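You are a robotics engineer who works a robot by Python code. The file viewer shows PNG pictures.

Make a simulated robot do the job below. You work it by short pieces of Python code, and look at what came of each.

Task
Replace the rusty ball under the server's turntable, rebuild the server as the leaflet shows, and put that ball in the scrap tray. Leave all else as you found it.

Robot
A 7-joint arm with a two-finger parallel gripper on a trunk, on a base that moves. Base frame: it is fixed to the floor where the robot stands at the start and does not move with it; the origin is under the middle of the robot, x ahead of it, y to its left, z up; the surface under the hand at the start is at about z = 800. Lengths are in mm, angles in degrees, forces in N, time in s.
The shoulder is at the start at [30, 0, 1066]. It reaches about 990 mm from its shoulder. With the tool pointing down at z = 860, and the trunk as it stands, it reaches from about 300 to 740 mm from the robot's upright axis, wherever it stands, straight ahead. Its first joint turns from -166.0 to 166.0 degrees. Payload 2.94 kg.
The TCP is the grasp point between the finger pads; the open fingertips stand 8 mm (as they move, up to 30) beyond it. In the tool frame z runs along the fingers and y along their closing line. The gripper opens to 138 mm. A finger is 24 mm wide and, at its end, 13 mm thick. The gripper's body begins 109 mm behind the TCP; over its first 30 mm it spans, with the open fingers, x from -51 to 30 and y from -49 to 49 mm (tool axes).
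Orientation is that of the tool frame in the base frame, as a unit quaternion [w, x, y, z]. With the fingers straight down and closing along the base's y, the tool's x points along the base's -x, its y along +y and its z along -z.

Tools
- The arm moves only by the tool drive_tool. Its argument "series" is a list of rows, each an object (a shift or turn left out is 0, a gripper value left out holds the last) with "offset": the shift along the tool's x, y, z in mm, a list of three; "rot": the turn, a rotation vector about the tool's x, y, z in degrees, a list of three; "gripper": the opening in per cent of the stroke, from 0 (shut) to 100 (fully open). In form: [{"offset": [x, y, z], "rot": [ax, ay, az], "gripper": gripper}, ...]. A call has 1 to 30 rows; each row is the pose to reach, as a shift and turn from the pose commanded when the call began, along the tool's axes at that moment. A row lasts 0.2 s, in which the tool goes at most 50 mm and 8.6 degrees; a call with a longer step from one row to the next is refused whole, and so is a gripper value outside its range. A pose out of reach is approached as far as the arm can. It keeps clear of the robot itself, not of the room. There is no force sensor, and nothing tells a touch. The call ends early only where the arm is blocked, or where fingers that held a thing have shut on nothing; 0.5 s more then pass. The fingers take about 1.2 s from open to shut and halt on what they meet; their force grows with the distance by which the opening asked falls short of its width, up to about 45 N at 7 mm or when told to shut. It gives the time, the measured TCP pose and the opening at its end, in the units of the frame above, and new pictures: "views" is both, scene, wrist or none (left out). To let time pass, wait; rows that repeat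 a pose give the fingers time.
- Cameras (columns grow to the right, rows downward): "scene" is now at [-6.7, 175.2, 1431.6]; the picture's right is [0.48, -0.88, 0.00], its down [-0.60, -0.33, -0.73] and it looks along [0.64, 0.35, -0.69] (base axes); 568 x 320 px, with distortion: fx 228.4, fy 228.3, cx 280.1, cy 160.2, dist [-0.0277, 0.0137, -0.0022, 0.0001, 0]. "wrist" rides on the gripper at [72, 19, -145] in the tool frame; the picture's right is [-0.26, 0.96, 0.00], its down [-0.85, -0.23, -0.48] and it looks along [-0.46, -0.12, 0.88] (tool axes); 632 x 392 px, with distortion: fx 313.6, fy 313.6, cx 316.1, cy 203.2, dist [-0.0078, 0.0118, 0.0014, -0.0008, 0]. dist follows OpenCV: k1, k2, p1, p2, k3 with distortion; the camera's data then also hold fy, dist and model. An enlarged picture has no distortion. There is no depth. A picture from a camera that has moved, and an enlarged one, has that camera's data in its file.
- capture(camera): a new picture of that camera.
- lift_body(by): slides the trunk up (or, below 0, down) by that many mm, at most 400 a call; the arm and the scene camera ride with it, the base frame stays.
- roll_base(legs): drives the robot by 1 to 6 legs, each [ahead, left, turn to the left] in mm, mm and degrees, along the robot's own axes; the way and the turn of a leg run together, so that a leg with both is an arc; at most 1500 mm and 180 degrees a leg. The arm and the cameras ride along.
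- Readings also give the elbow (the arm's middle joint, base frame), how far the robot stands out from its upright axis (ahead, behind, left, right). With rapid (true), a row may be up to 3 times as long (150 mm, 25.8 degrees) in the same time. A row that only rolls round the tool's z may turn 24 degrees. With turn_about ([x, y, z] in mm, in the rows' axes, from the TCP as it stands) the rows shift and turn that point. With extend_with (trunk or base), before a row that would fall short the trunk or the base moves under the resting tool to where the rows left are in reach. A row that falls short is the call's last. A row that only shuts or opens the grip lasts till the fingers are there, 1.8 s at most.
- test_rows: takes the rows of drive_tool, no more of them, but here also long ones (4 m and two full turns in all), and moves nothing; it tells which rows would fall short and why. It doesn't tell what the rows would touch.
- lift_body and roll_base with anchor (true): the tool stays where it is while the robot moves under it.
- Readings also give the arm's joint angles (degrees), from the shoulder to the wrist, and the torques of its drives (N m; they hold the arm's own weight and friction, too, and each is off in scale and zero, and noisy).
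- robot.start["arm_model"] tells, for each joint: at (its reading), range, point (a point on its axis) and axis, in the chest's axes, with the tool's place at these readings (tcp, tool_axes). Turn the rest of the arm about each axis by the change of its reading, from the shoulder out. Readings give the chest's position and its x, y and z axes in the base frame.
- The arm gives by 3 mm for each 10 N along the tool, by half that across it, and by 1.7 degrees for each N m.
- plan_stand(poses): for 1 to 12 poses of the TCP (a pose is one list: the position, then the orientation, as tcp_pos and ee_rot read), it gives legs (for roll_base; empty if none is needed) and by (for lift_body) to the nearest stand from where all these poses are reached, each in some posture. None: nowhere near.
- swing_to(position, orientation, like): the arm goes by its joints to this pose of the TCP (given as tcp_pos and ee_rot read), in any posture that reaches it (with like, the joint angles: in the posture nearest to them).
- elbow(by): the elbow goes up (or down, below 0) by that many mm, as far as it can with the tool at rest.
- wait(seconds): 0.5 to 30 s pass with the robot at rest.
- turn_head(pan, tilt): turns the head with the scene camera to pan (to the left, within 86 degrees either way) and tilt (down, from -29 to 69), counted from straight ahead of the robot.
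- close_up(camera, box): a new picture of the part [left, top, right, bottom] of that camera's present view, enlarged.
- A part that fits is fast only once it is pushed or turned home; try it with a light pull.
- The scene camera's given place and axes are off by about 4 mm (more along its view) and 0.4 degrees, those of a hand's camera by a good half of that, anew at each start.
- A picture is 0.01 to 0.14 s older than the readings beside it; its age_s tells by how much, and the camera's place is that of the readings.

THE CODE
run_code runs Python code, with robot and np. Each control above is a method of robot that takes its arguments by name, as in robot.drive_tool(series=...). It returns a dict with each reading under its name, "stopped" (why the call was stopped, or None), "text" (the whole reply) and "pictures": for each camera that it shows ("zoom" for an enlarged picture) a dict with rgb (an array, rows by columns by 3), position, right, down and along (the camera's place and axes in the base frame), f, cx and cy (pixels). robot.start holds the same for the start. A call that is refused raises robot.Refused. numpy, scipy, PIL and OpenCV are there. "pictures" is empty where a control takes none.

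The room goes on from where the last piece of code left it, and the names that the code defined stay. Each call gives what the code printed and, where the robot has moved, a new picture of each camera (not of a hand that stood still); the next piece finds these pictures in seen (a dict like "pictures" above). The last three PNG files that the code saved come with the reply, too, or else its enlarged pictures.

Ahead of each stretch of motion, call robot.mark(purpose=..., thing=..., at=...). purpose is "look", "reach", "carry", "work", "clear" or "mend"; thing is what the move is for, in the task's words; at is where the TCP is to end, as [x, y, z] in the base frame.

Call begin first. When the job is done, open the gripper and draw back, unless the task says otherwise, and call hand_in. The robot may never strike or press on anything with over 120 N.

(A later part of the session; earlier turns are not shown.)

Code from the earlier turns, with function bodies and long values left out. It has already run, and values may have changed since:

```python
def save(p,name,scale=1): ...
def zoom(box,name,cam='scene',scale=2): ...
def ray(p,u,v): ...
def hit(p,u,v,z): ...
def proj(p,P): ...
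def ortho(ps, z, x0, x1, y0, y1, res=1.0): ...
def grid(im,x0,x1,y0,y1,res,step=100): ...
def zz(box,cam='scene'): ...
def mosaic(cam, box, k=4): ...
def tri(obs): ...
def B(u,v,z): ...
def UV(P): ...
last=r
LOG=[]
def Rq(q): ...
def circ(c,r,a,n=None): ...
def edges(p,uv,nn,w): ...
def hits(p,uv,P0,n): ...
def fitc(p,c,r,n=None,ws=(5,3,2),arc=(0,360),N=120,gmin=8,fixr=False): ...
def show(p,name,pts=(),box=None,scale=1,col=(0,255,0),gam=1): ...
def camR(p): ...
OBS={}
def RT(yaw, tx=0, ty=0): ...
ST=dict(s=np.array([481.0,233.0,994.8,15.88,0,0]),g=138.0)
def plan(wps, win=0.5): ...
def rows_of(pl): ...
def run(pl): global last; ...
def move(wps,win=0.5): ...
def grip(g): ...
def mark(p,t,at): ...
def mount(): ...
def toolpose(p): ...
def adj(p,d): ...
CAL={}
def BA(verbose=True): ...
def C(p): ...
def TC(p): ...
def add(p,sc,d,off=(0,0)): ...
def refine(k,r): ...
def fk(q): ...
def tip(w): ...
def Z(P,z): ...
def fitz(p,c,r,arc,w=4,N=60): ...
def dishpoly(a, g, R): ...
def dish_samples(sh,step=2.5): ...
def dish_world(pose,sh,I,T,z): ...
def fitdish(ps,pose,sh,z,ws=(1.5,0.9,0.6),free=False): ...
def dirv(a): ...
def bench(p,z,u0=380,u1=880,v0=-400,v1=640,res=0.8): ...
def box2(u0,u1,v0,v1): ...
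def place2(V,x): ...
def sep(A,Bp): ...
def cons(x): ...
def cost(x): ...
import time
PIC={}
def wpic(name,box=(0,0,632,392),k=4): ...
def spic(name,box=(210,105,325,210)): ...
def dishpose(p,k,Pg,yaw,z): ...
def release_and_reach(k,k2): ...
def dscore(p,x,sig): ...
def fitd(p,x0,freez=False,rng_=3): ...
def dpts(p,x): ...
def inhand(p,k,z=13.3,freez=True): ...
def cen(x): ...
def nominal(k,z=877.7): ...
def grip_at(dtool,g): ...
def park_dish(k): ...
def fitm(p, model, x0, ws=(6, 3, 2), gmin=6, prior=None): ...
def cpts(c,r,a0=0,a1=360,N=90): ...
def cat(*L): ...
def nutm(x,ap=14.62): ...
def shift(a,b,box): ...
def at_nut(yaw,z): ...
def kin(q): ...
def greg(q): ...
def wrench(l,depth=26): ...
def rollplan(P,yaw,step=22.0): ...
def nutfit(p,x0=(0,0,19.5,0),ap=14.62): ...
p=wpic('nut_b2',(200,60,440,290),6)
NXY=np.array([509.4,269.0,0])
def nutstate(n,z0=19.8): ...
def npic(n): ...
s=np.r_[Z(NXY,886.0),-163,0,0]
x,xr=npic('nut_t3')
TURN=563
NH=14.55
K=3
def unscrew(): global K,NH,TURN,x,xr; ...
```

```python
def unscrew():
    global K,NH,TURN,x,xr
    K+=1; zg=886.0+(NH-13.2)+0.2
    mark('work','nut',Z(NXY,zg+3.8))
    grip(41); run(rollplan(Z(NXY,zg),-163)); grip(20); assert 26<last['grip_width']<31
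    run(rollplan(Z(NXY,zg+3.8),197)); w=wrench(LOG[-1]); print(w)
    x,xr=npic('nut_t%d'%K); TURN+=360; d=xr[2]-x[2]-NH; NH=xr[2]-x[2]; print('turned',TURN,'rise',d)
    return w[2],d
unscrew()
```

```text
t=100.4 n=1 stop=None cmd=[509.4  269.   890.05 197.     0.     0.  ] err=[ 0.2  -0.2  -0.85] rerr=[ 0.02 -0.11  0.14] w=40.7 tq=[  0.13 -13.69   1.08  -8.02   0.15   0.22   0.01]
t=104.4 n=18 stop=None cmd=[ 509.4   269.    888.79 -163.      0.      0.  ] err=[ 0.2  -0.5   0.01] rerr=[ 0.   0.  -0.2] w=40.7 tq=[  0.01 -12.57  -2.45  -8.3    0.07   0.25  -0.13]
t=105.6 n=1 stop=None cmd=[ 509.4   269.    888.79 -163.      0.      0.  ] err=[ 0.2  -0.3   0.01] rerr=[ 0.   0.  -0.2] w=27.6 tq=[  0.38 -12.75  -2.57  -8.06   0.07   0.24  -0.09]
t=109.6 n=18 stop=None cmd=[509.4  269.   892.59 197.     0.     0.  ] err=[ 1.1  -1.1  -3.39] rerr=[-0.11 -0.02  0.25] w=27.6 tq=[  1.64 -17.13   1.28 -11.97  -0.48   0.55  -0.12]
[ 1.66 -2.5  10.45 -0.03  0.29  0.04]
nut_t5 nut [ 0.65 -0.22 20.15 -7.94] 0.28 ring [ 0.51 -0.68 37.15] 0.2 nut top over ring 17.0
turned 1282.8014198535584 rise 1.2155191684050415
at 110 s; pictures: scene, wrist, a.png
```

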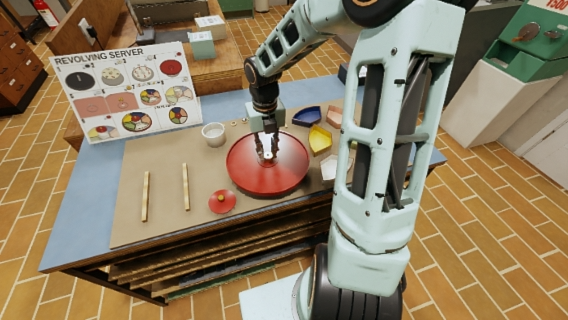

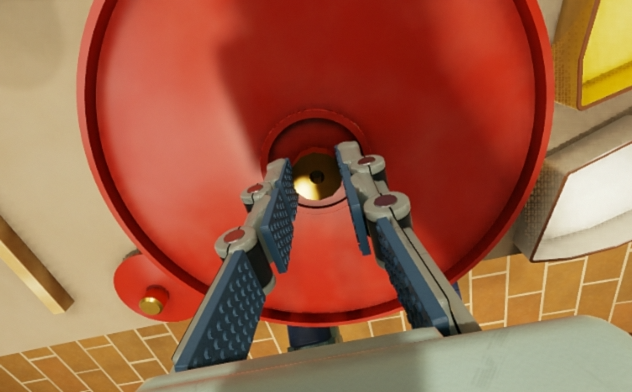

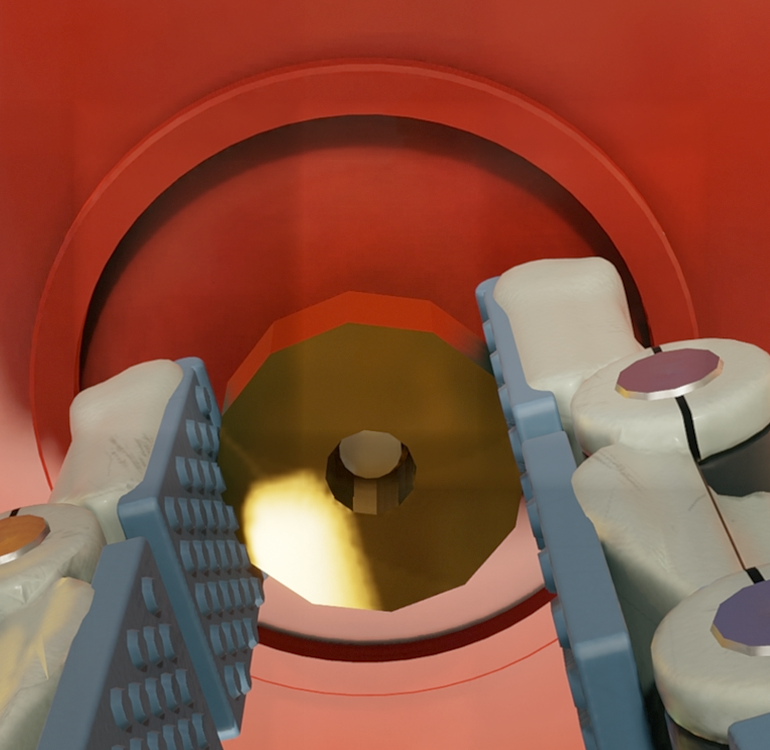

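```python
def unscrew():
    global K,NH,TURN,x,xr
    K+=1; zg=886.0+(NH-13.2)+0.2
    mark('work','nut',Z(NXY,zg+3.3))
    grip(41); run(rollplan(Z(NXY,zg),-163)); grip(20); assert 26<last['grip_width']<31
    run(rollplan(Z(NXY,zg+3.3),197)); w=wrench(LOG[-1]); print(w)
    x,xr=npic('nut_t%d'%K); TURN+=360; d=xr[2]-x[2]-NH; NH=xr[2]-x[2]; print('turned',TURN,'rise',d)
    return w[2],d
for i in range(2):
    fz,d=unscrew()
    if fz<4 or not 1.05<d<1.45: break
```

```text
t=110.3 n=1 stop=None cmd=[509.4  269.   892.59 197.     0.     0.  ] err=[-0.2  -0.8   0.71] rerr=[-0.1  -0.13 -0.09] w=40.8 tq=[ -0.16 -12.87   1.17  -8.35   0.17   0.24  -0.03]
t=114.3 n=18 stop=None cmd=[ 509.4  269.   890.  -163.     0.     0. ] err=[ 0.3 -1.2 -0.9] rerr=[ 0.21  0.15 -0.09] w=40.8 tq=[  0.5  -12.47  -2.31  -8.65   0.15   0.07  -0.1 ]
t=115.4 n=1 stop=None cmd=[ 509.4  269.   890.  -163.     0.     0. ] err=[0.1 0.1 0.1] rerr=[ 0.21  0.15 -0.09] w=27.7 tq=[  1.26 -12.63  -3.3   -7.28  -0.27   0.1   -0.07]
t=119.5 n=18 stop=None cmd=[509.4 269.  893.3 197.    0.    0. ] err=[ 0.2  0.1 -2.9] rerr=[ 0.24 -0.08  0.14] w=27.7 tq=[ -0.38 -13.31   1.1   -8.96   0.22   0.46  -0.04]
[ 0.28  0.32  0.29 -0.12  0.28 -0.04]
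nut_t6 nut [ 0.24 -0.25 19.26 -7.79] 0.21 ring [ 0.   -0.32 38.38] 0.23 nut top over ring 19.12
turned 1642.8014198535584 rise 2.1157088102302026
at 119 s; pictures: scene, wrist, a.png
```

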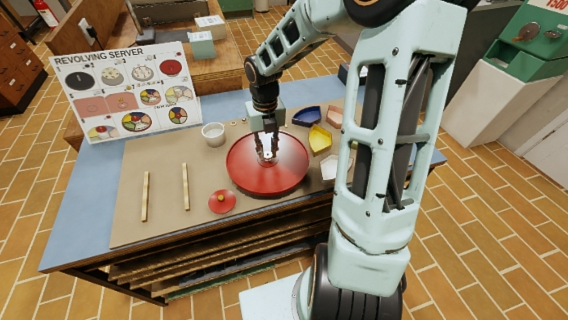

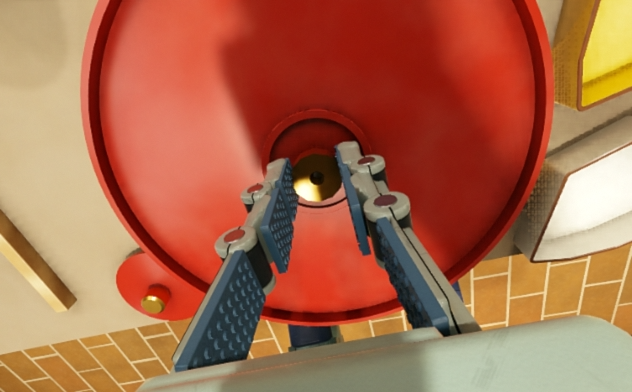

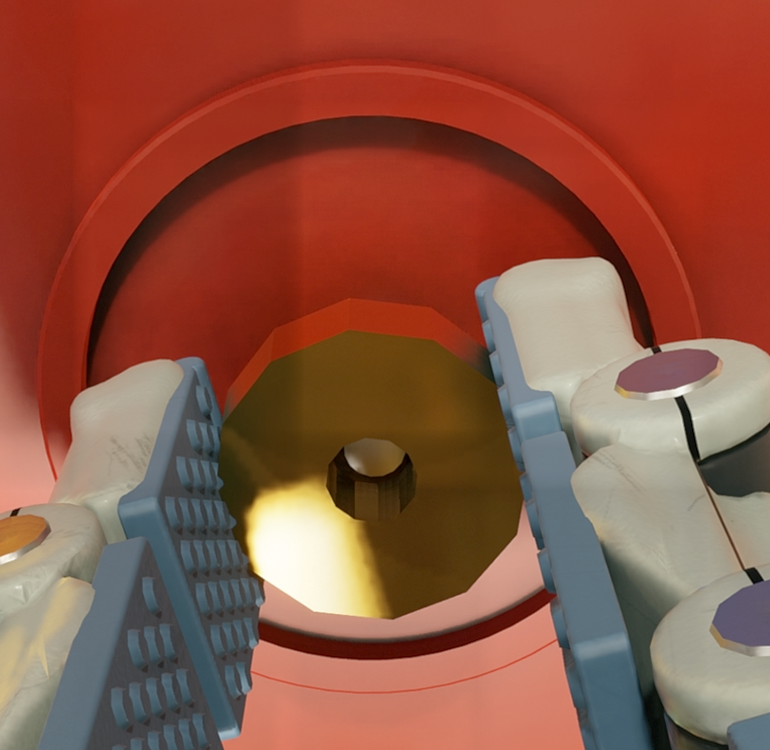

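```python
q=TC(PIC['nut_t1']); x1,_=nutfit(PIC['nut_t1'],(0,0,20,0))
def nutfoot(y):
    P,D=nutm(np.r_[x1[:2],y[0],x1[3]]); m=(P[:,0]-x1[0])*0.96+(P[:,1]-x1[1])*0.26>9; return P[m],D[m]
print('nut height',fitm(q,nutfoot,[x1[2]+12],ws=(8,4,2),gmin=3)[0]-x1[2])
NUTP=B(738,95,846); mark('carry','nut',NUTP)
move([(Z(NXY,899),None,15,None)],0.3); print(wrench(LOG[-1]))
p=wpic('nut_up',(200,60,440,290),6); show(p,'a.png',box=(330,230,1100,980),gam=0.7)
```

```text
nut height [9.06]
t=120.6 n=4 stop=None cmd=[509.4 269.  899.  197.    0.    0. ] err=[-0.7  0.   0.2] rerr=[0.11 0.02 0.02] w=27.7 tq=[  0.34 -13.55   1.56  -9.05   0.16   0.36  -0.12]
[ 0.13 -0.08  1.21  0.04  0.18  0.04]
at 121 s; pictures: scene, wrist, a.png
```

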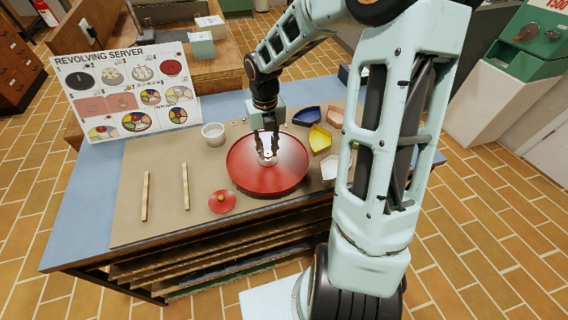

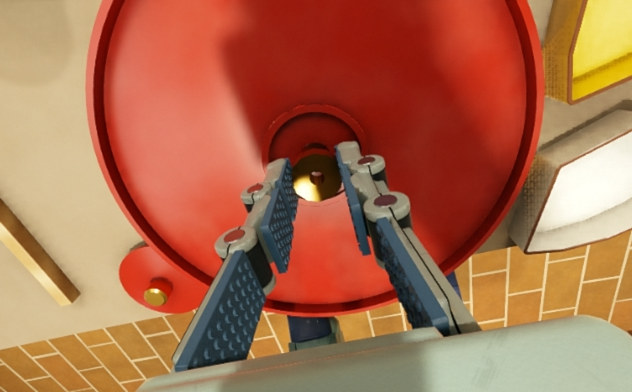

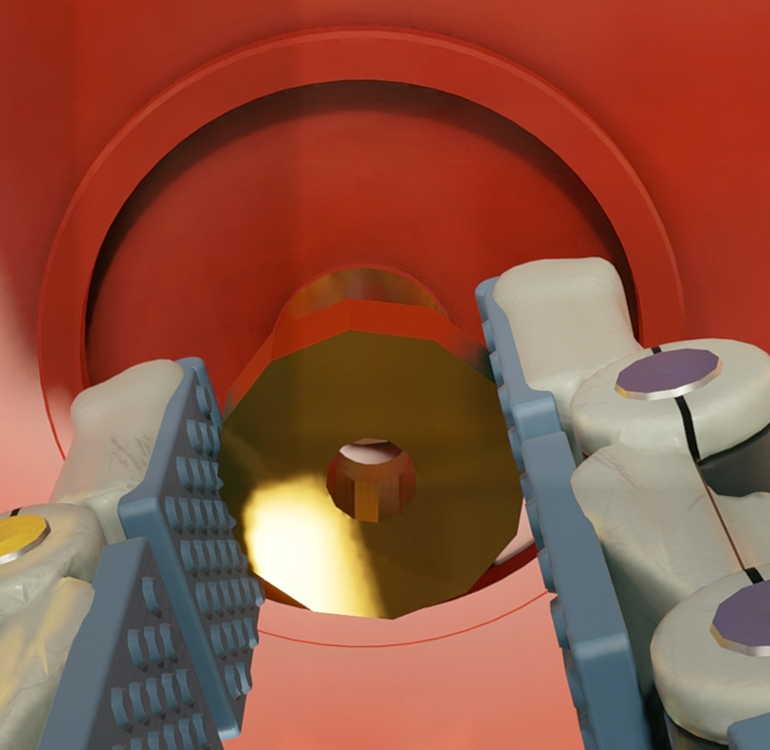

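```python
NUTP=B(745,95,845.3); NUTY=107
mark('carry','nut',NUTP)
move([(Z(NXY,918),197,60,None),(Z(NUTP,915),NUTY+12,220,None),(Z(NUTP,860),NUTY,110,None),(NUTP,NUTY,35,None)]); print(wrench(LOG[-1]))
p=wpic('nut_park'); show(p,'a.png',scale=0.55)
s=spic('s_washer',(215,105,330,205)); show(s,'b.png',scale=2,gam=0.8)
```

```text
t=124.7 n=19 stop=None cmd=[690.99 294.26 845.3  107.     0.     0.  ] err=[ 0.01 -0.76 -0.6 ] rerr=[-0.09  0.07  0.25] w=27.7 tq=[  0.45 -22.22   0.73  -9.74   0.12   0.16  -0.14]
[ 0.15 -0.29  0.47  0.14 -0.02  0.06]
at 125 s; pictures: scene, wrist, a.png, b.png
```

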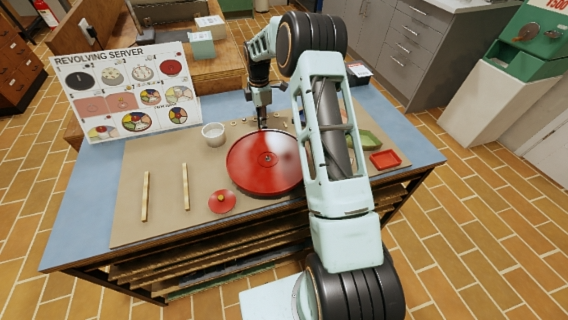

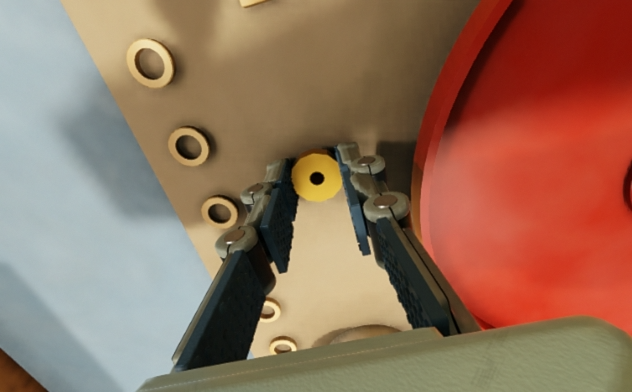

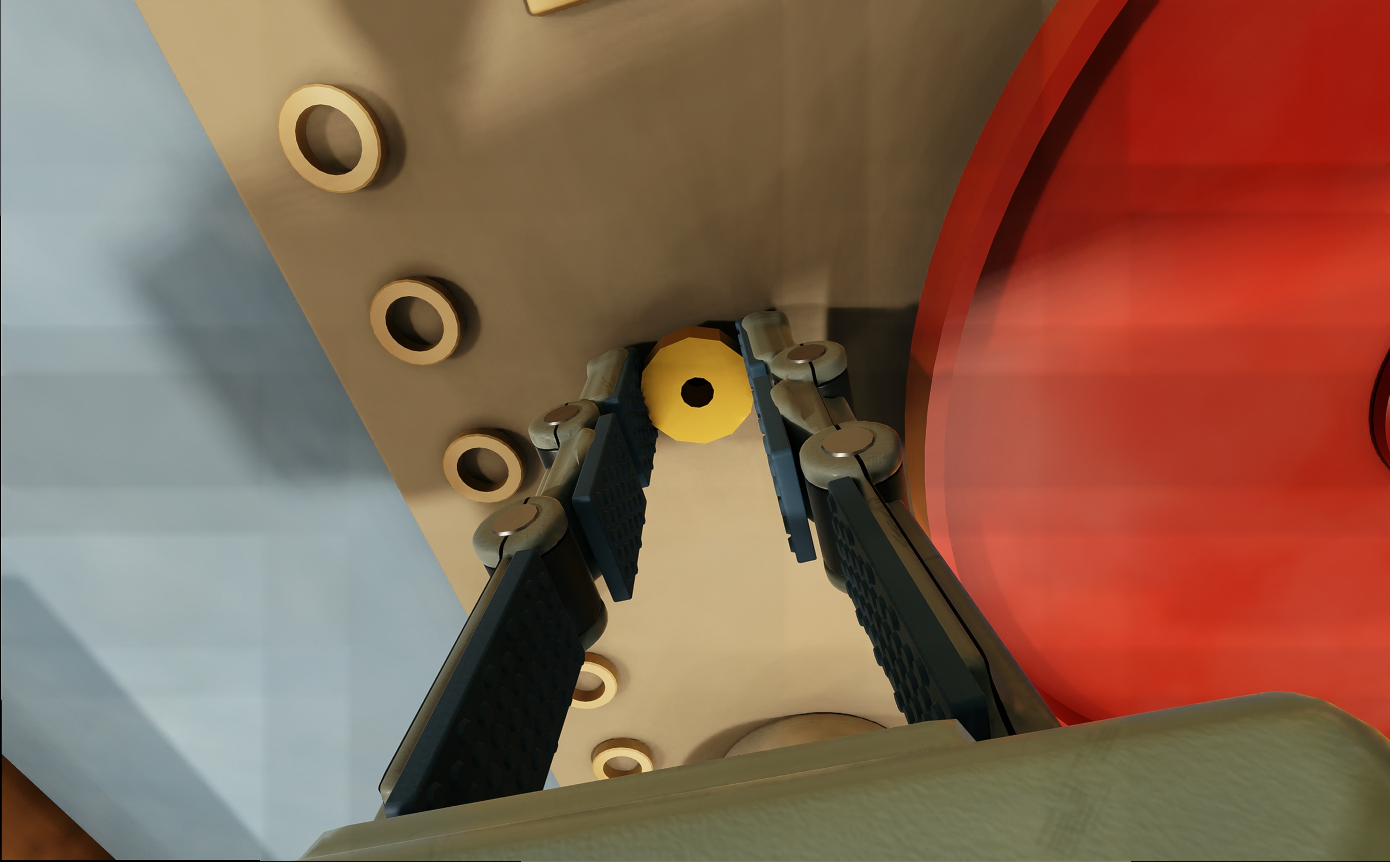

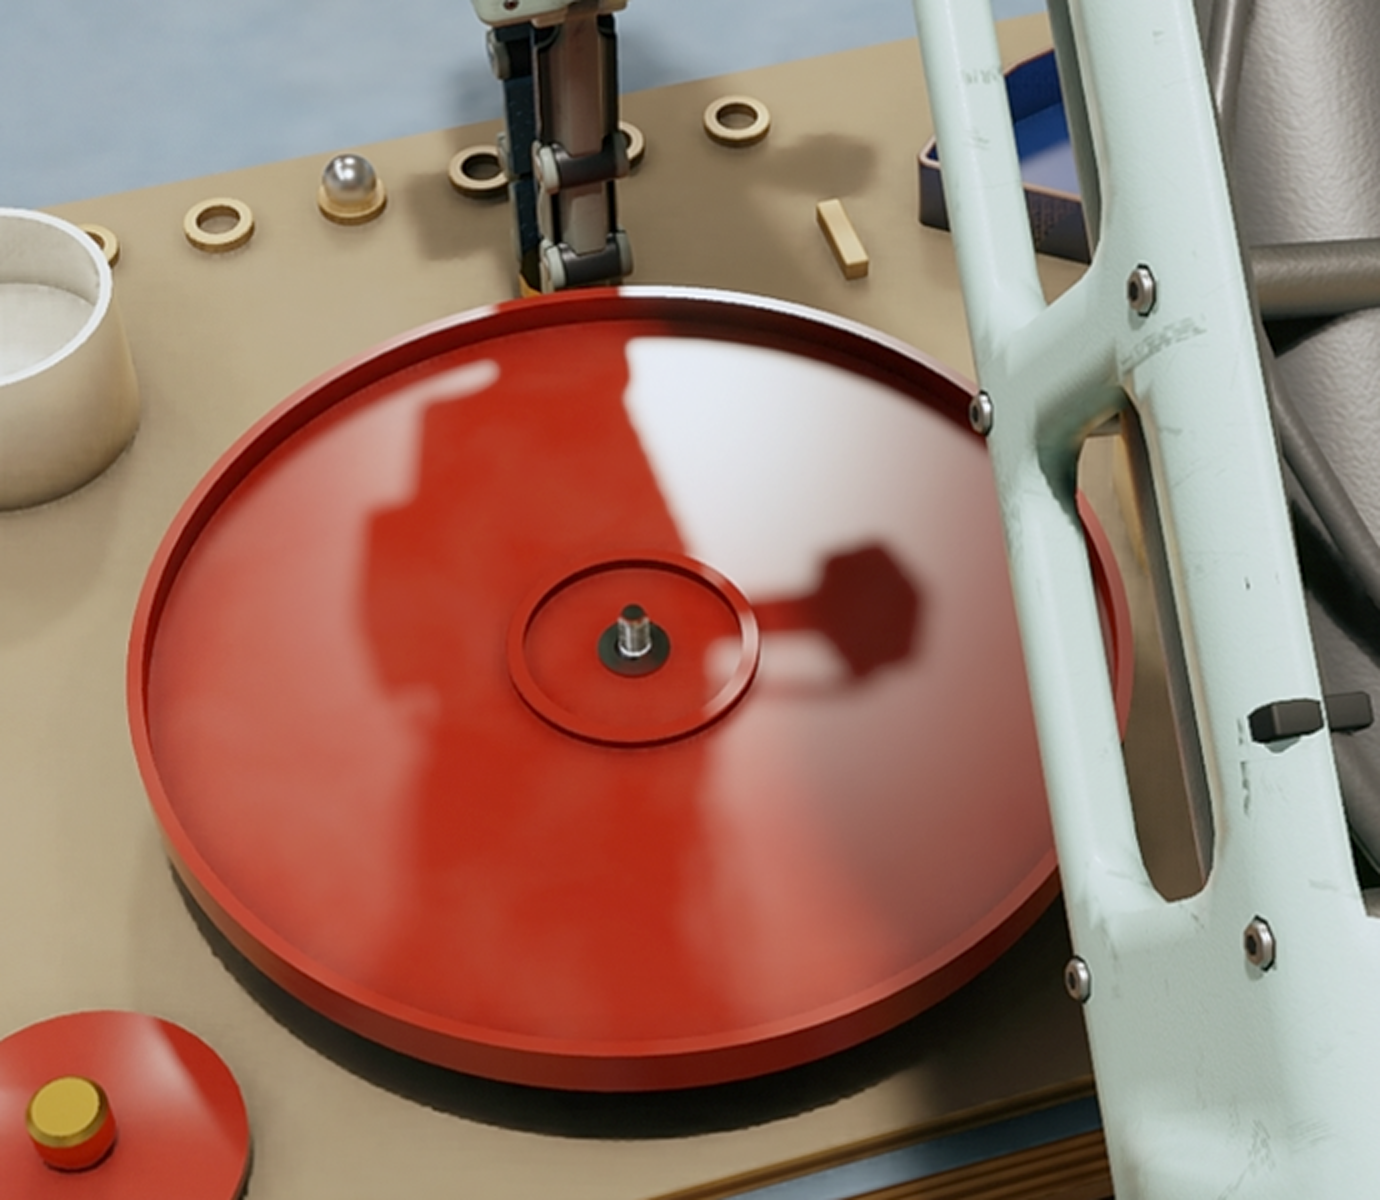

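```python
mark('clear','nut',Z(NUTP,900)); grip(35); print(wrench(LOG[-1]))
p=wpic('nut_rel',(200,60,440,290),6); print(nutfit(PIC['nut_park'],(0.2,-0.2,19.3,0)),nutfit(p,(0.2,-0.2,20.3,0)))
def auto_rings(n,ks):
    p=PIC[n]; q=C(p)
    for k in ks:
        f=fitc(q,CAL['pts'][k],7.33,ws=(8,4,2),fixr=True); f=fitc(q,f['c'],7.33,ws=(2,)); print(n,k,f['c']-CAL['pts'][k],round(f['r'],2),round(f['res'],3))
        if abs(f['r']-7.33)<0.15 and f['res']<0.08: OBS[k].append((p,*f['uv']))
auto_rings('nut_park',['ring4','ring5','ring6']); auto_rings('blue_pre',['ring4','ring5']); auto_rings('green_grip',['ring4','ring5']); auto_rings('yellow_park',['ring6']); auto_rings('nut_pre_full',['ring4']); auto_rings('white_pre',['ring6'])
MT,MR=mount(); print(MT)
BA()
```

```text
t=125.3 n=1 stop=None cmd=[690.99 294.26 845.3  107.     0.     0.  ] err=[ 0.01 -0.86 -0.5 ] rerr=[-0.07 -0.09 -0.33] w=35.0 tq=[  0.08 -22.22   0.85  -9.81   0.11   0.32  -0.12]
[-0.29  0.04  0.9  -0.02 -0.01  0.04]
(array([ 0.39, -0.16, 18.96, 22.08]), 0.19527976970504785) (array([ 0.52, -0.15, 19.24, -7.93]), 0.01589338575908559)
nut_park ring4 [ 1.52 -1.88  0.  ] 7.27 0.024
nut_park ring5 [ 1.32 -1.38  0.  ] 7.28 0.023
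nut_park ring6 [ 1.03 -0.76  0.  ] 7.27 0.018
blue_pre ring4 [-0.92  2.19  0.  ] 7.34 0.032
blue_pre ring5 [-0.84  2.21  0.  ] 7.35 0.023
green_grip ring4 [ 0.74 -0.16  0.  ] 7.28 0.062
green_grip ring5 [ 0.75 -0.13  0.  ] 7.27 0.062
yellow_park ring6 [-2.5   0.02  0.  ] 7.29 0.032
nut_pre_full ring4 [-2.9 -2.6  0. ] 10.06 0.233
white_pre ring6 [-2.74  1.35  0.  ] 7.28 0.056
[  71.38   19.23 -145.34]
Traceback (most recent call last):
  File "code47", line 11, in <module>
    BA()
    ~~^^
  File "code11", line 62, in BA
    s=least_squares(f,x0,loss='soft_l1',f_scale=2); m,vd,pts,tp=un(s.x); sd=un(np.sqrt(np.diag(np.linalg.inv(s.jac.T@s.jac))))
  File "code11", line 46, in f
    res.append(vd[k]/([.5,.5,.5,.1,.1,.1] if k[0]=='s' else [.35,.35,.35,.06,.06,.06])); q=adj(views[k],m[k[0]]+vd[k]); C[k]=(q['position'],camR(q))
                                                                                                        ~^^^^^^
KeyError: 'n'
at 125 s; pictures: scene, wrist, 951_zoom.png, 952_zoom.png, 953_zoom.png
```

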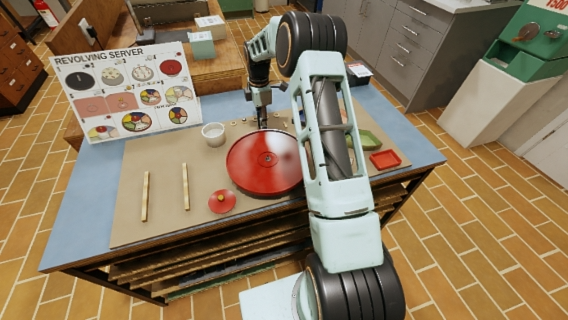

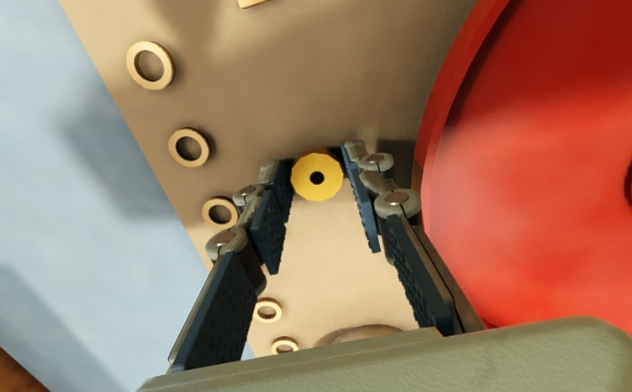

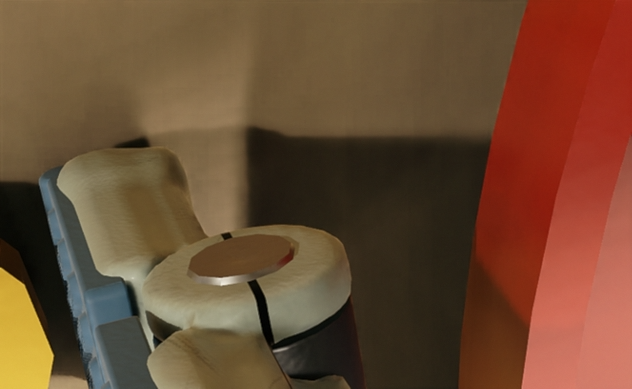

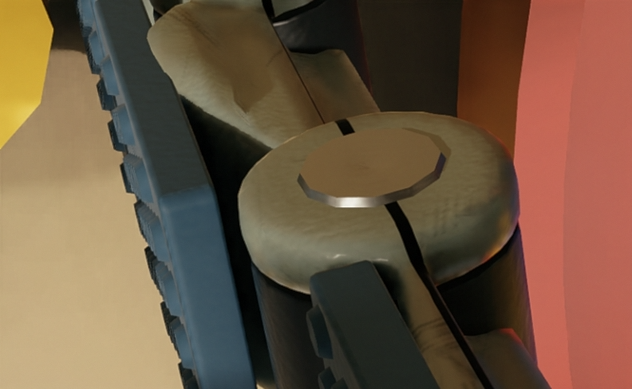

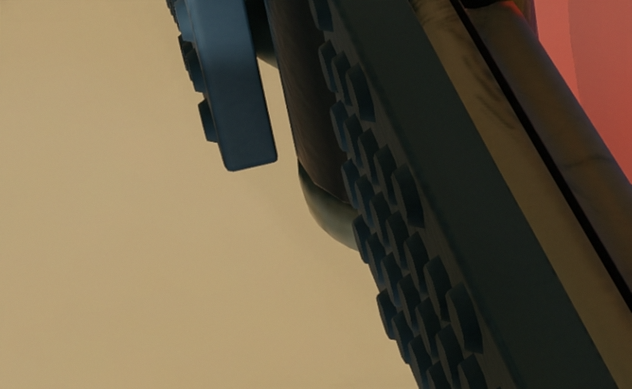

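```python
for n,p in PIC.items():
    if p['cam']=='w': p['view']='w_'+n
    for k in [k for k in p if k.startswith('sm')]: del p[k]
def wpic(name,box=(0,0,632,392),k=4):
    p=mosaic('wrist',list(box),k); p.update(cam='w',view='w_'+name); PIC[name]=p; return p
t0=time.time(); BA(); print(time.time()-t0)
print(TC(PIC['nut_rel'])['position'])
print(nutfit(PIC['nut_rel'],(0.2,-0.2,20.3,0)),inhand(PIC['green_park'],'green'),inhand(PIC['pink_park'],'pink'))
q=TC(PIC['nut_rel']); show(PIC['nut_rel'],'a.png',box=(330,330,1100,980),scale=1.8,gam=0.6)
```

```text
rms 0.7540718875657978 mount {'s': array([-0.41, -1.25,  2.64, -0.02,  0.1 , -0.2 ]), 'w': array([-0.45,  1.35,  2.67,  0.01,  0.06, -0.09])} sd [0.16 1.03 1.92 0.07 0.05 0.04]
s0 [-0.17  0.14  0.3   0.03  0.03 -0.03]
s1 [ 0.16 -0.17 -0.27 -0.03 -0.02  0.01]
w1 [-0.39 -0.43  0.15  0.   -0.06 -0.  ]
w3 [0.47 0.28 0.05 0.02 0.01 0.04]
w8 [ 0.23 -0.05  0.09  0.01  0.04  0.01]
w2 [-0.15  0.04  0.85 -0.03 -0.06  0.01]
w9 [-0.54 -0.26 -0.19  0.01  0.04 -0.1 ]
w_nut_park [ 0.03  0.83 -0.14 -0.06 -0.   -0.02]
w_blue_pre [ 0.01  0.13  0.04 -0.01 -0.    0.01]
w_green_grip [-0.02 -0.06  0.01  0.01 -0.    0.01]
w_yellow_park [-0.11  0.27  0.04 -0.03 -0.02  0.03]
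w_white_pre [ 0.01  0.09 -0.04 -0.02  0.01  0.01]
w6 [ 0.17 -0.55 -0.78  0.03  0.01  0.03]
w0 [ 0.2   0.13 -0.43  0.03  0.06  0.02]
w4 [-0.01 -0.24  0.45  0.07  0.01  0.02]
ring1 [712.62 454.96 816.63] [0.51 0.43 2.23] [809.57 243.74]
ring2 [725.17 411.54 816.63] [0.44 0.34 2.23] [809.83 198.54]
ring4 [751.14 325.44 816.62] [0.37 0.3  2.23] [811.37 108.62]
ring5 [763.95 282.4  816.62] [0.38 0.29 2.23] [811.98  63.72]
ring6 [776.7  239.48 816.63] [0.41 0.29 2.23] [812.56  18.96]
knob [509.37 269.02 926.06] [0.49 0.2  2.3 ] [563.37 120.17]
block [714.85 205.13 817.71] [2.1  0.41 2.97] [743.69   2.74]
ball [741.13 369.84 819.08] [3.   1.02 3.54] [813.83 154.07]
tc [ 538.68 -374.92  798.93] [1.86 2.29 3.34] [ 416.24 -507.43]
tray [538.44 -82.52 833.2 ] [2.44 1.29 4.08] [ 495.62 -226.01]
wi [504.14 215.78 876.36] [0.33 0.2  2.21] [543.84  70.36]
wo [502.04 143.57 876.34] [0.36 0.28 2.21] [522.16   1.44]
yo [441.75 374.82 876.31] [0.29 0.31 2.22] [527.12 240.38]
gi [475.38 310.92 876.49] [0.3  0.22 2.21] [542.08 169.74]
gi2 [457.26 257.45 876.4 ] [0.29 0.19 2.21] [510.08 123.22]
bo [629.74 231.66 876.25] [0.53 0.24 2.22] [669.03  51.44]
lid [509.39 269.01 904.95] [0.48 0.23 2.31] [563.39 120.15]
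rtR [345.1  494.35 828.05] [0.71 0.98 2.91] [466.66 381.7 ]
rtL [342.46 506.66 826.29] [0.64 0.88 2.71] [467.47 394.28]
rbR [345.49 495.12 813.77] [0.68 0.85 2.82] [467.25 382.34]
rbL [342.1  505.99 814.48] [0.64 0.87 2.75] [466.95 393.72]
l138 [ 13.81  82.54 -29.09] [0.33 0.18 2.19]
l20 [13.82 22.98 -8.85] [0.33 0.12 2.24]
l47 [13.83 36.97 -7.61] [0.33 0.15 2.23]
u138 [ 13.75  83.6  -68.76] [0.35 0.19 2.18]
u20 [ 13.76  24.05 -48.54] [0.35 0.1  2.21]
u47 [ 13.75  37.9  -47.31] [0.35 0.13 2.2 ]
7.069952487945557
[  69.12   18.15 -143.63]
(array([-0.78, -0.14, 20.23, -7.92]), 0.019966390137084813) [-0.83 -0.02 90.02 14.35] [  0.25   0.03 -90.03  14.24]
at 125 s; pictures: a.png
```

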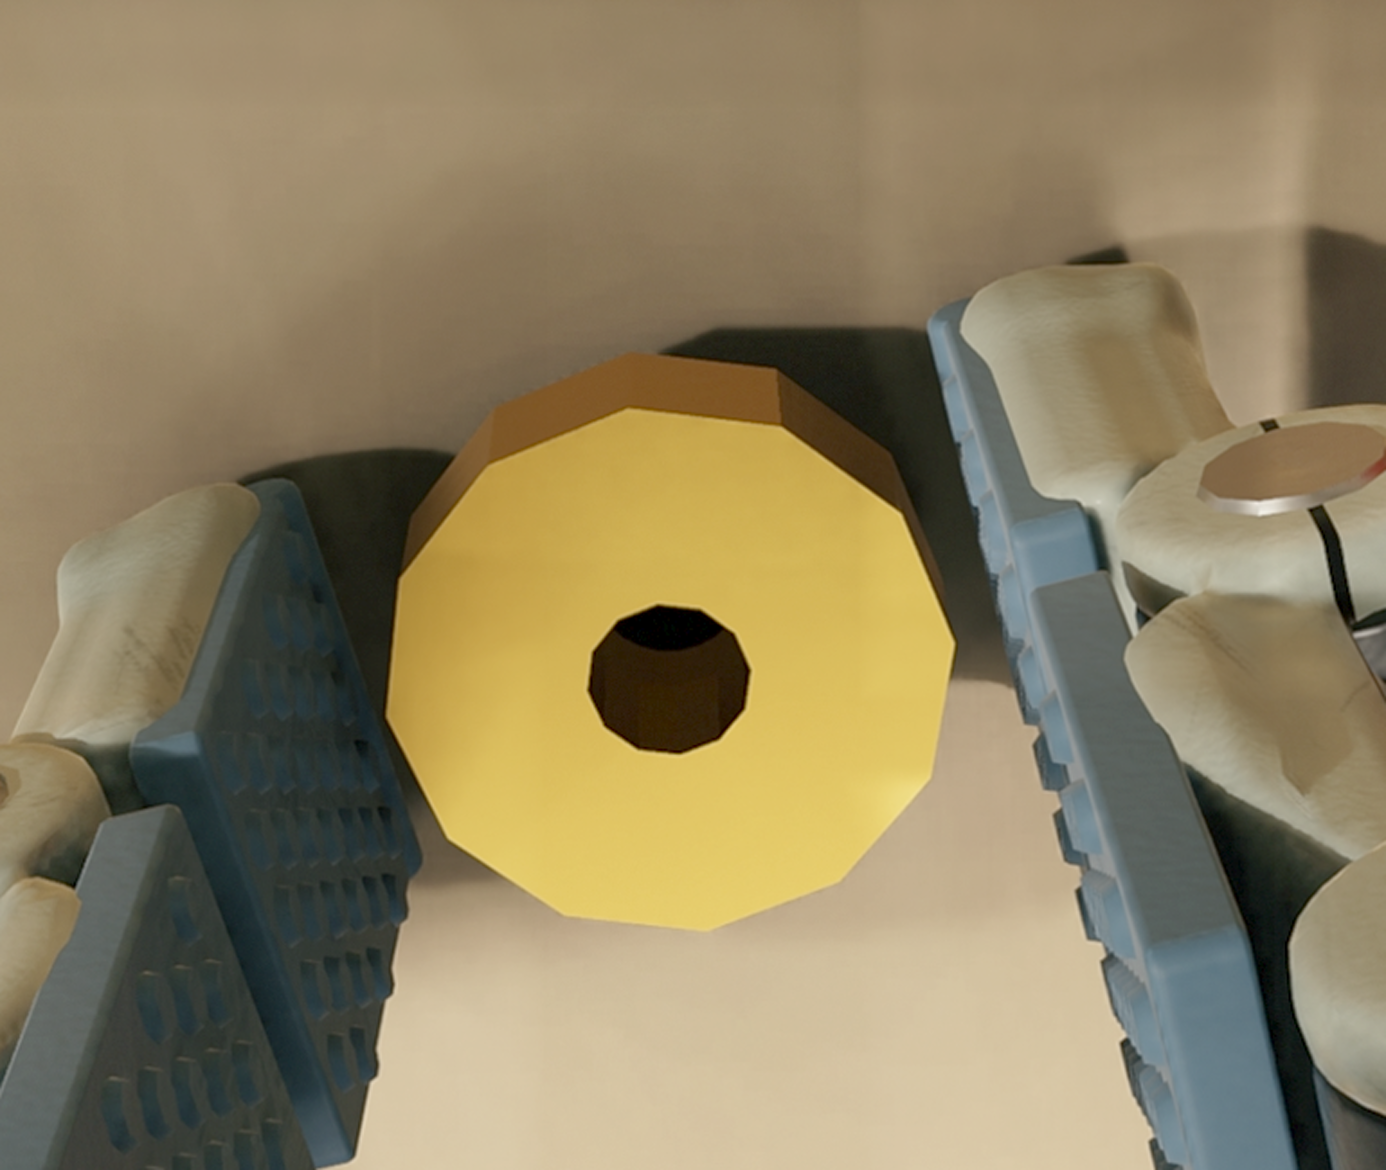

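```python
q=TC(PIC['nut_rel'])
for (u,v),x_ in [((932,312),12),((298,484),12),((423,866),-12)]:
    print(hits(q,np.array([[330+u/1.8,330+v/1.8]]),[x_,0,0],np.array([1.,0,0])))
x1,_=nutfit(PIC['nut_rel'],(-.8,0,20,0)); print('nut foot',fitm(q,nutfoot,[x1[2]+10],ws=(8,4,2),gmin=3))
NUTW=toolpose(PIC['nut_rel'])[0]+toolpose(PIC['nut_rel'])[1].apply(x1[:3]); print(NUTW)
CEN=np.array([509.5,269.0,0]); WY=1.0
mark('reach','washer',Z(CEN,880))
move([(Z(NUTP,870),NUTY,90,None),(Z(NUTP,915),NUTY,140,None),(Z(CEN,915),WY,220,25.5),(Z(CEN,892),WY,50,None)]); print(LOG[-1]['q'])
p=wpic('wash_pre',(200,60,440,290),6); show(p,'a.png',box=(330,230,1100,980),scale=1.6,gam=0.7)
```

```text
[[12.   17.72 29.57]]
[[ 12.   -17.27  28.29]]
[[-12.   -17.62  28.81]]
nut foot (array([29.19]), 0.020574702531061067)
[691.9  294.34 824.91]
t=129.8 n=21 stop=None cmd=[509.5 269.  892.    1.    0.    0. ] err=[-0.1  0.8  0.5] rerr=[ 0.12 -0.23  0.03] w=25.7 tq=[  0.44 -14.06  -0.71  -8.44   0.18   0.15  -0.13]
[ -9.7  22.2 -10.4 113.1   5.6  44.9  10.9]
at 130 s; pictures: scene, wrist, a.png
```

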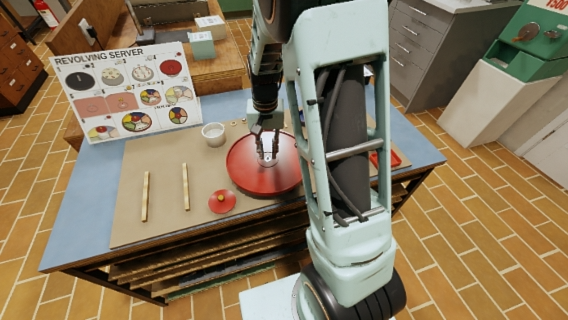

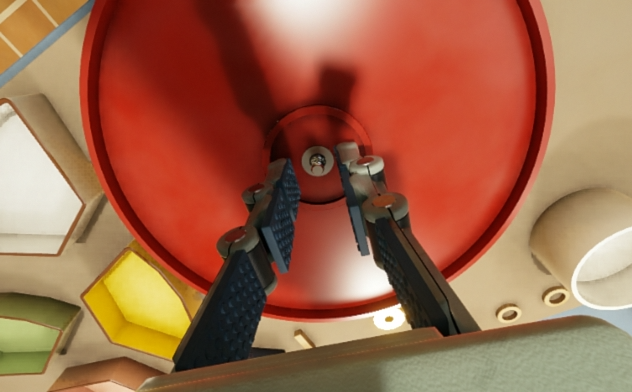

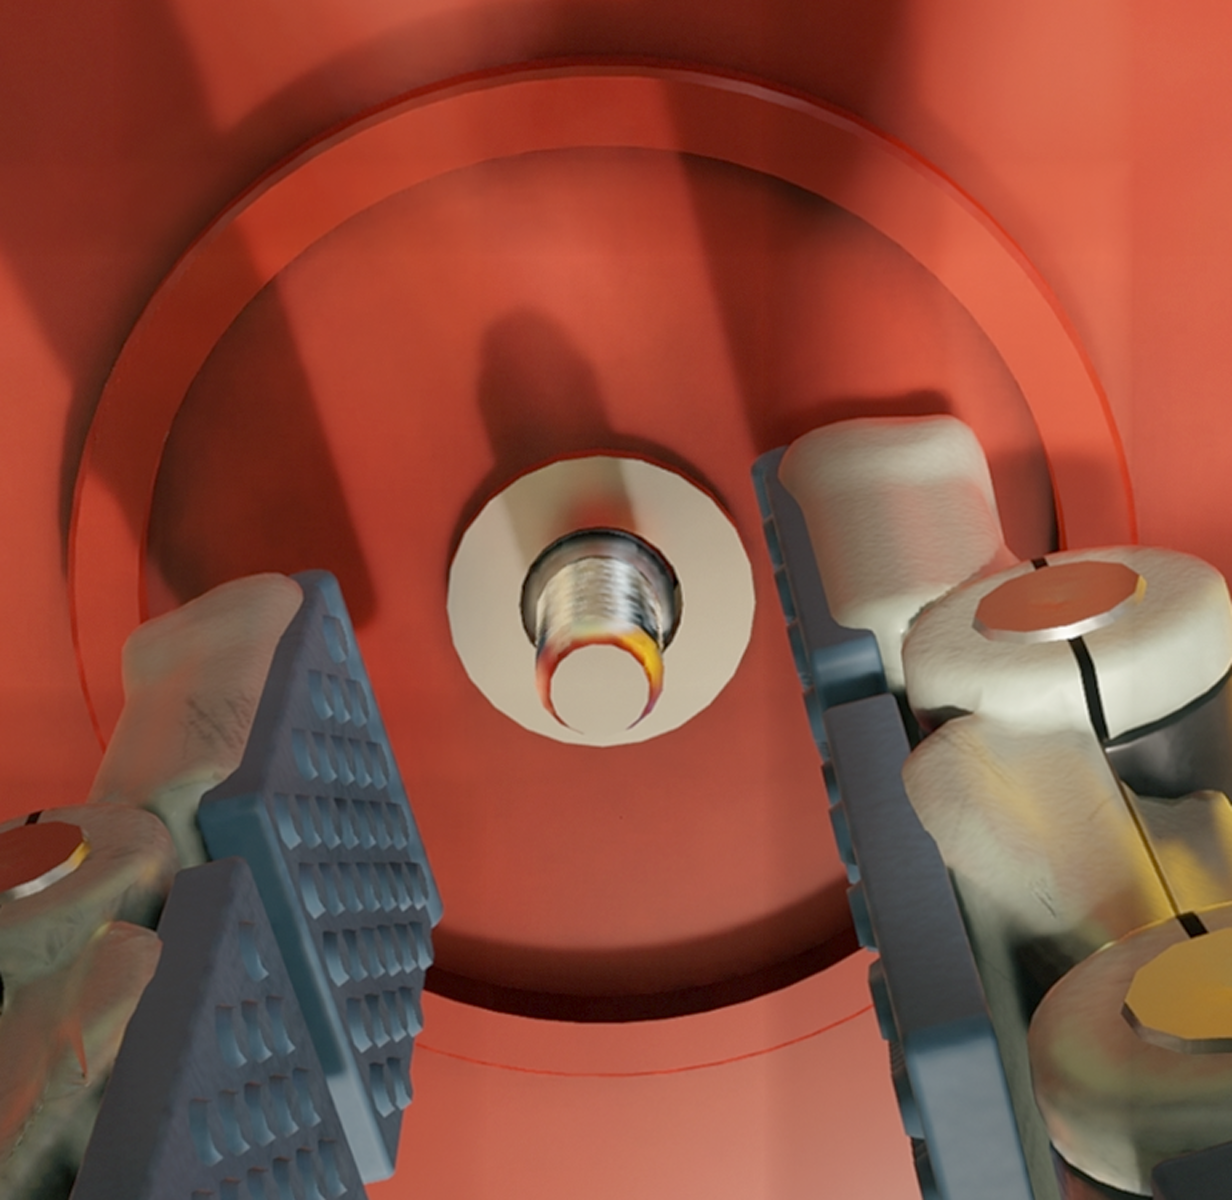

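```python
p=PIC['wash_pre']; q=TC(p)
def ringfit(p,x0): return fitm(TC(p),lambda y:cat(cpts(y,30.1,-45,55),cpts(y,30.1,140,235)),x0,ws=(12,5,2))
xr,e=ringfit(p,[0,0,39.5]); print('ring',xr,e)
xb,e=fitm(q,lambda y:cpts([xr[0],xr[1],y[0]],30.1,165,220),[xr[2]+4],ws=(5,3,2)); print('ring foot',xb,e)
for dz in (1.5,2.5):
    xw,e=fitm(q,lambda y:cpts([y[0],y[1],xb[0]-dz],y[2]),[xr[0],xr[1],10],ws=(12,5,2)); print('washer',xw,e)
xi,e=fitm(q,lambda y:cpts([xw[0],xw[1],xb[0]-dz],y[0],-80,110),[5.3],ws=(4,2)); print('bore',xi,e)
xs,e=fitm(q,lambda y:cpts([xr[0],y[0],y[1]],y[2],-100,130),[xr[1],xr[2]-11.5,3.05],ws=(8,4,2)); print('spindle',xs,e)
pf=wpic('wash_full'); xt,e=fitm(TC(pf),lambda y:cpts(y,135,N=200),xr-[0,0,6],ws=(12,5,2)); print('rim',xt,e)
show(p,'a.png',box=(590,490,830,720),scale=5,gam=0.7)
q=TC(PIC['nut_park']); Pt,Rt=toolpose(PIC['nut_park']); X=Rt.inv().apply(CAL['pts']['ring6']-Pt)
xa,e=fitm(q,lambda y:cpts([y[0],y[1],X[2]],y[2]),[X[0],X[1],7.33],ws=(8,4,2)); print(X,xa)
show(PIC['nut_park'],'b.png',[proj(q,cpts([xa[0],xa[1],X[2]+d],7.33,N=40)[0]) for d in (0,4)],box=(480,130,750,370),scale=4,gam=0.6)
```

```text
ring [ 0.61  0.89 40.35] 0.2343425211561006
ring foot [44.42] 0.24812979443894356
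washer [ 0.48  0.7  10.07] 0.2415567377243585
washer [ 0.85  0.79 10.02] 0.22872398934094432
bore [5.32] 0.24461945017904996
spindle [ 0.57 28.01  3.01] 0.23259718978549726
rim [ 1.22  0.84 33.3 ] 0.26209188104024095
[ 77.22 -65.8   26.73] [ 77.95 -65.32   7.31]
at 130 s; pictures: a.png, b.png
```

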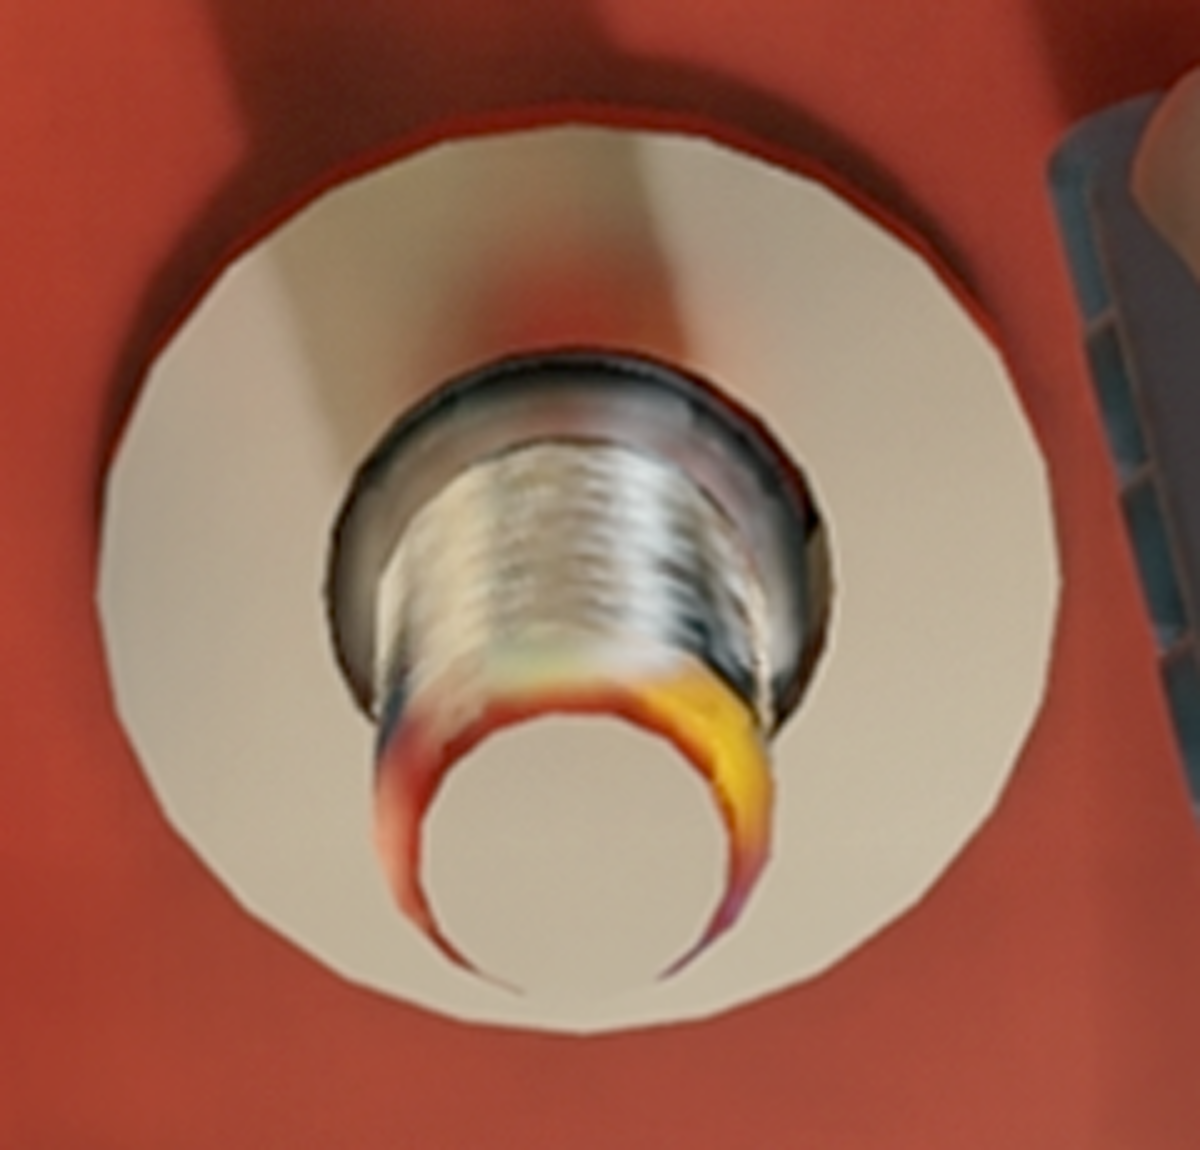

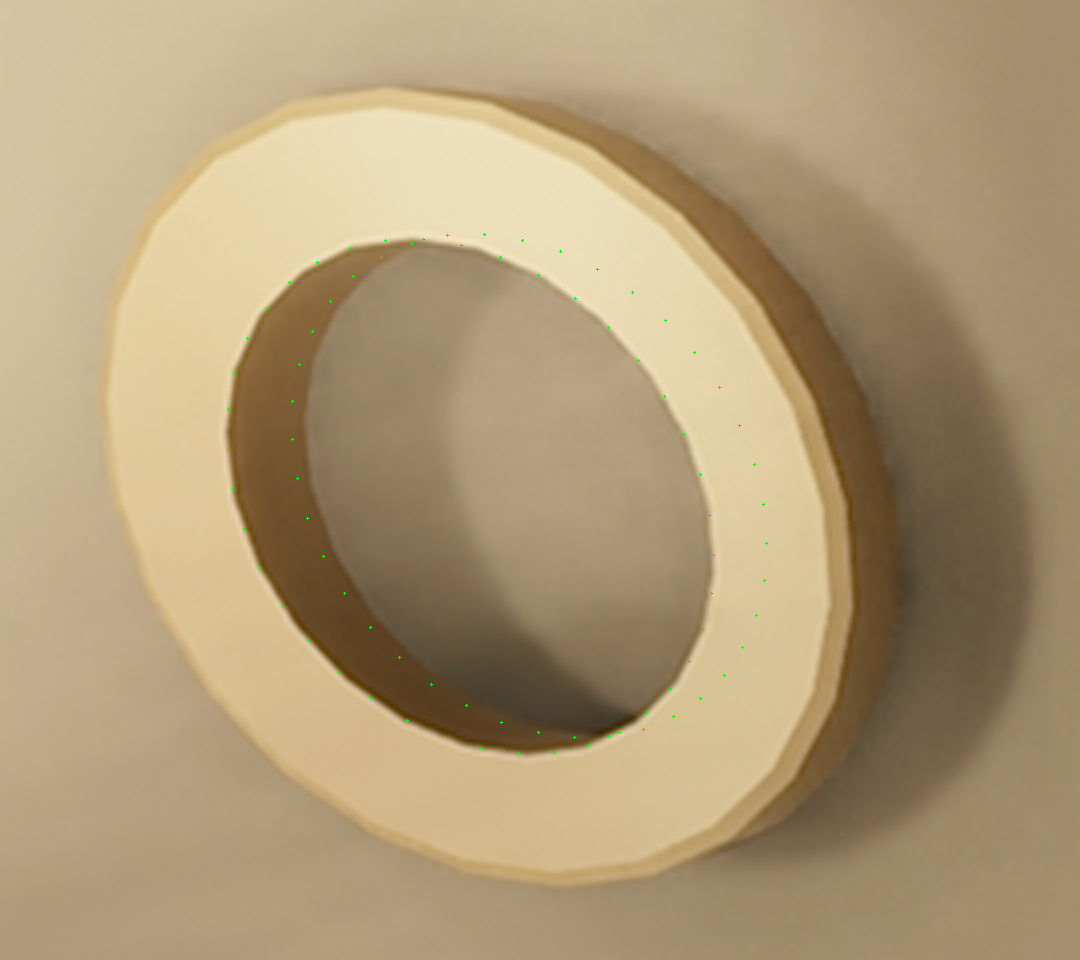

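```python
WG=np.array([508.9,269.7,877.2]); mark('reach','washer',WG)
move([(WG,None,25,None)],0.4); print(wrench(LOG[-1]))
def washfit(p,x0): return fitm(TC(p),lambda y:cat(cpts(y,10.03,-55,70),cpts(y,10.03,125,245)),x0,ws=(12,5,2))
p=wpic('wash_dn',(200,60,440,290),6); show(p,'a.png',box=(330,330,1100,980),scale=1.6,gam=0.7)
print(ringfit(p,[0,0,25.7]),washfit(p,[0,0,27.5]))
```

```text
t=131.0 n=5 stop=None cmd=[508.9 269.7 877.2   1.    0.    0. ] err=[0.6 0.5 2.3] rerr=[ 0.12 -0.23  0.03] w=25.7 tq=[ -0.3  -13.31  -0.71  -6.8    0.16   0.19  -0.01]
[-0.73  0.2  -3.36 -0.12 -0.22 -0.06]
(array([-0.82, -0.67, 27.66]), 0.2313578046465774) (array([-0.62, -0.77, 29.47]), 0.23659254595628432)
at 131 s; pictures: scene, wrist, a.png
```

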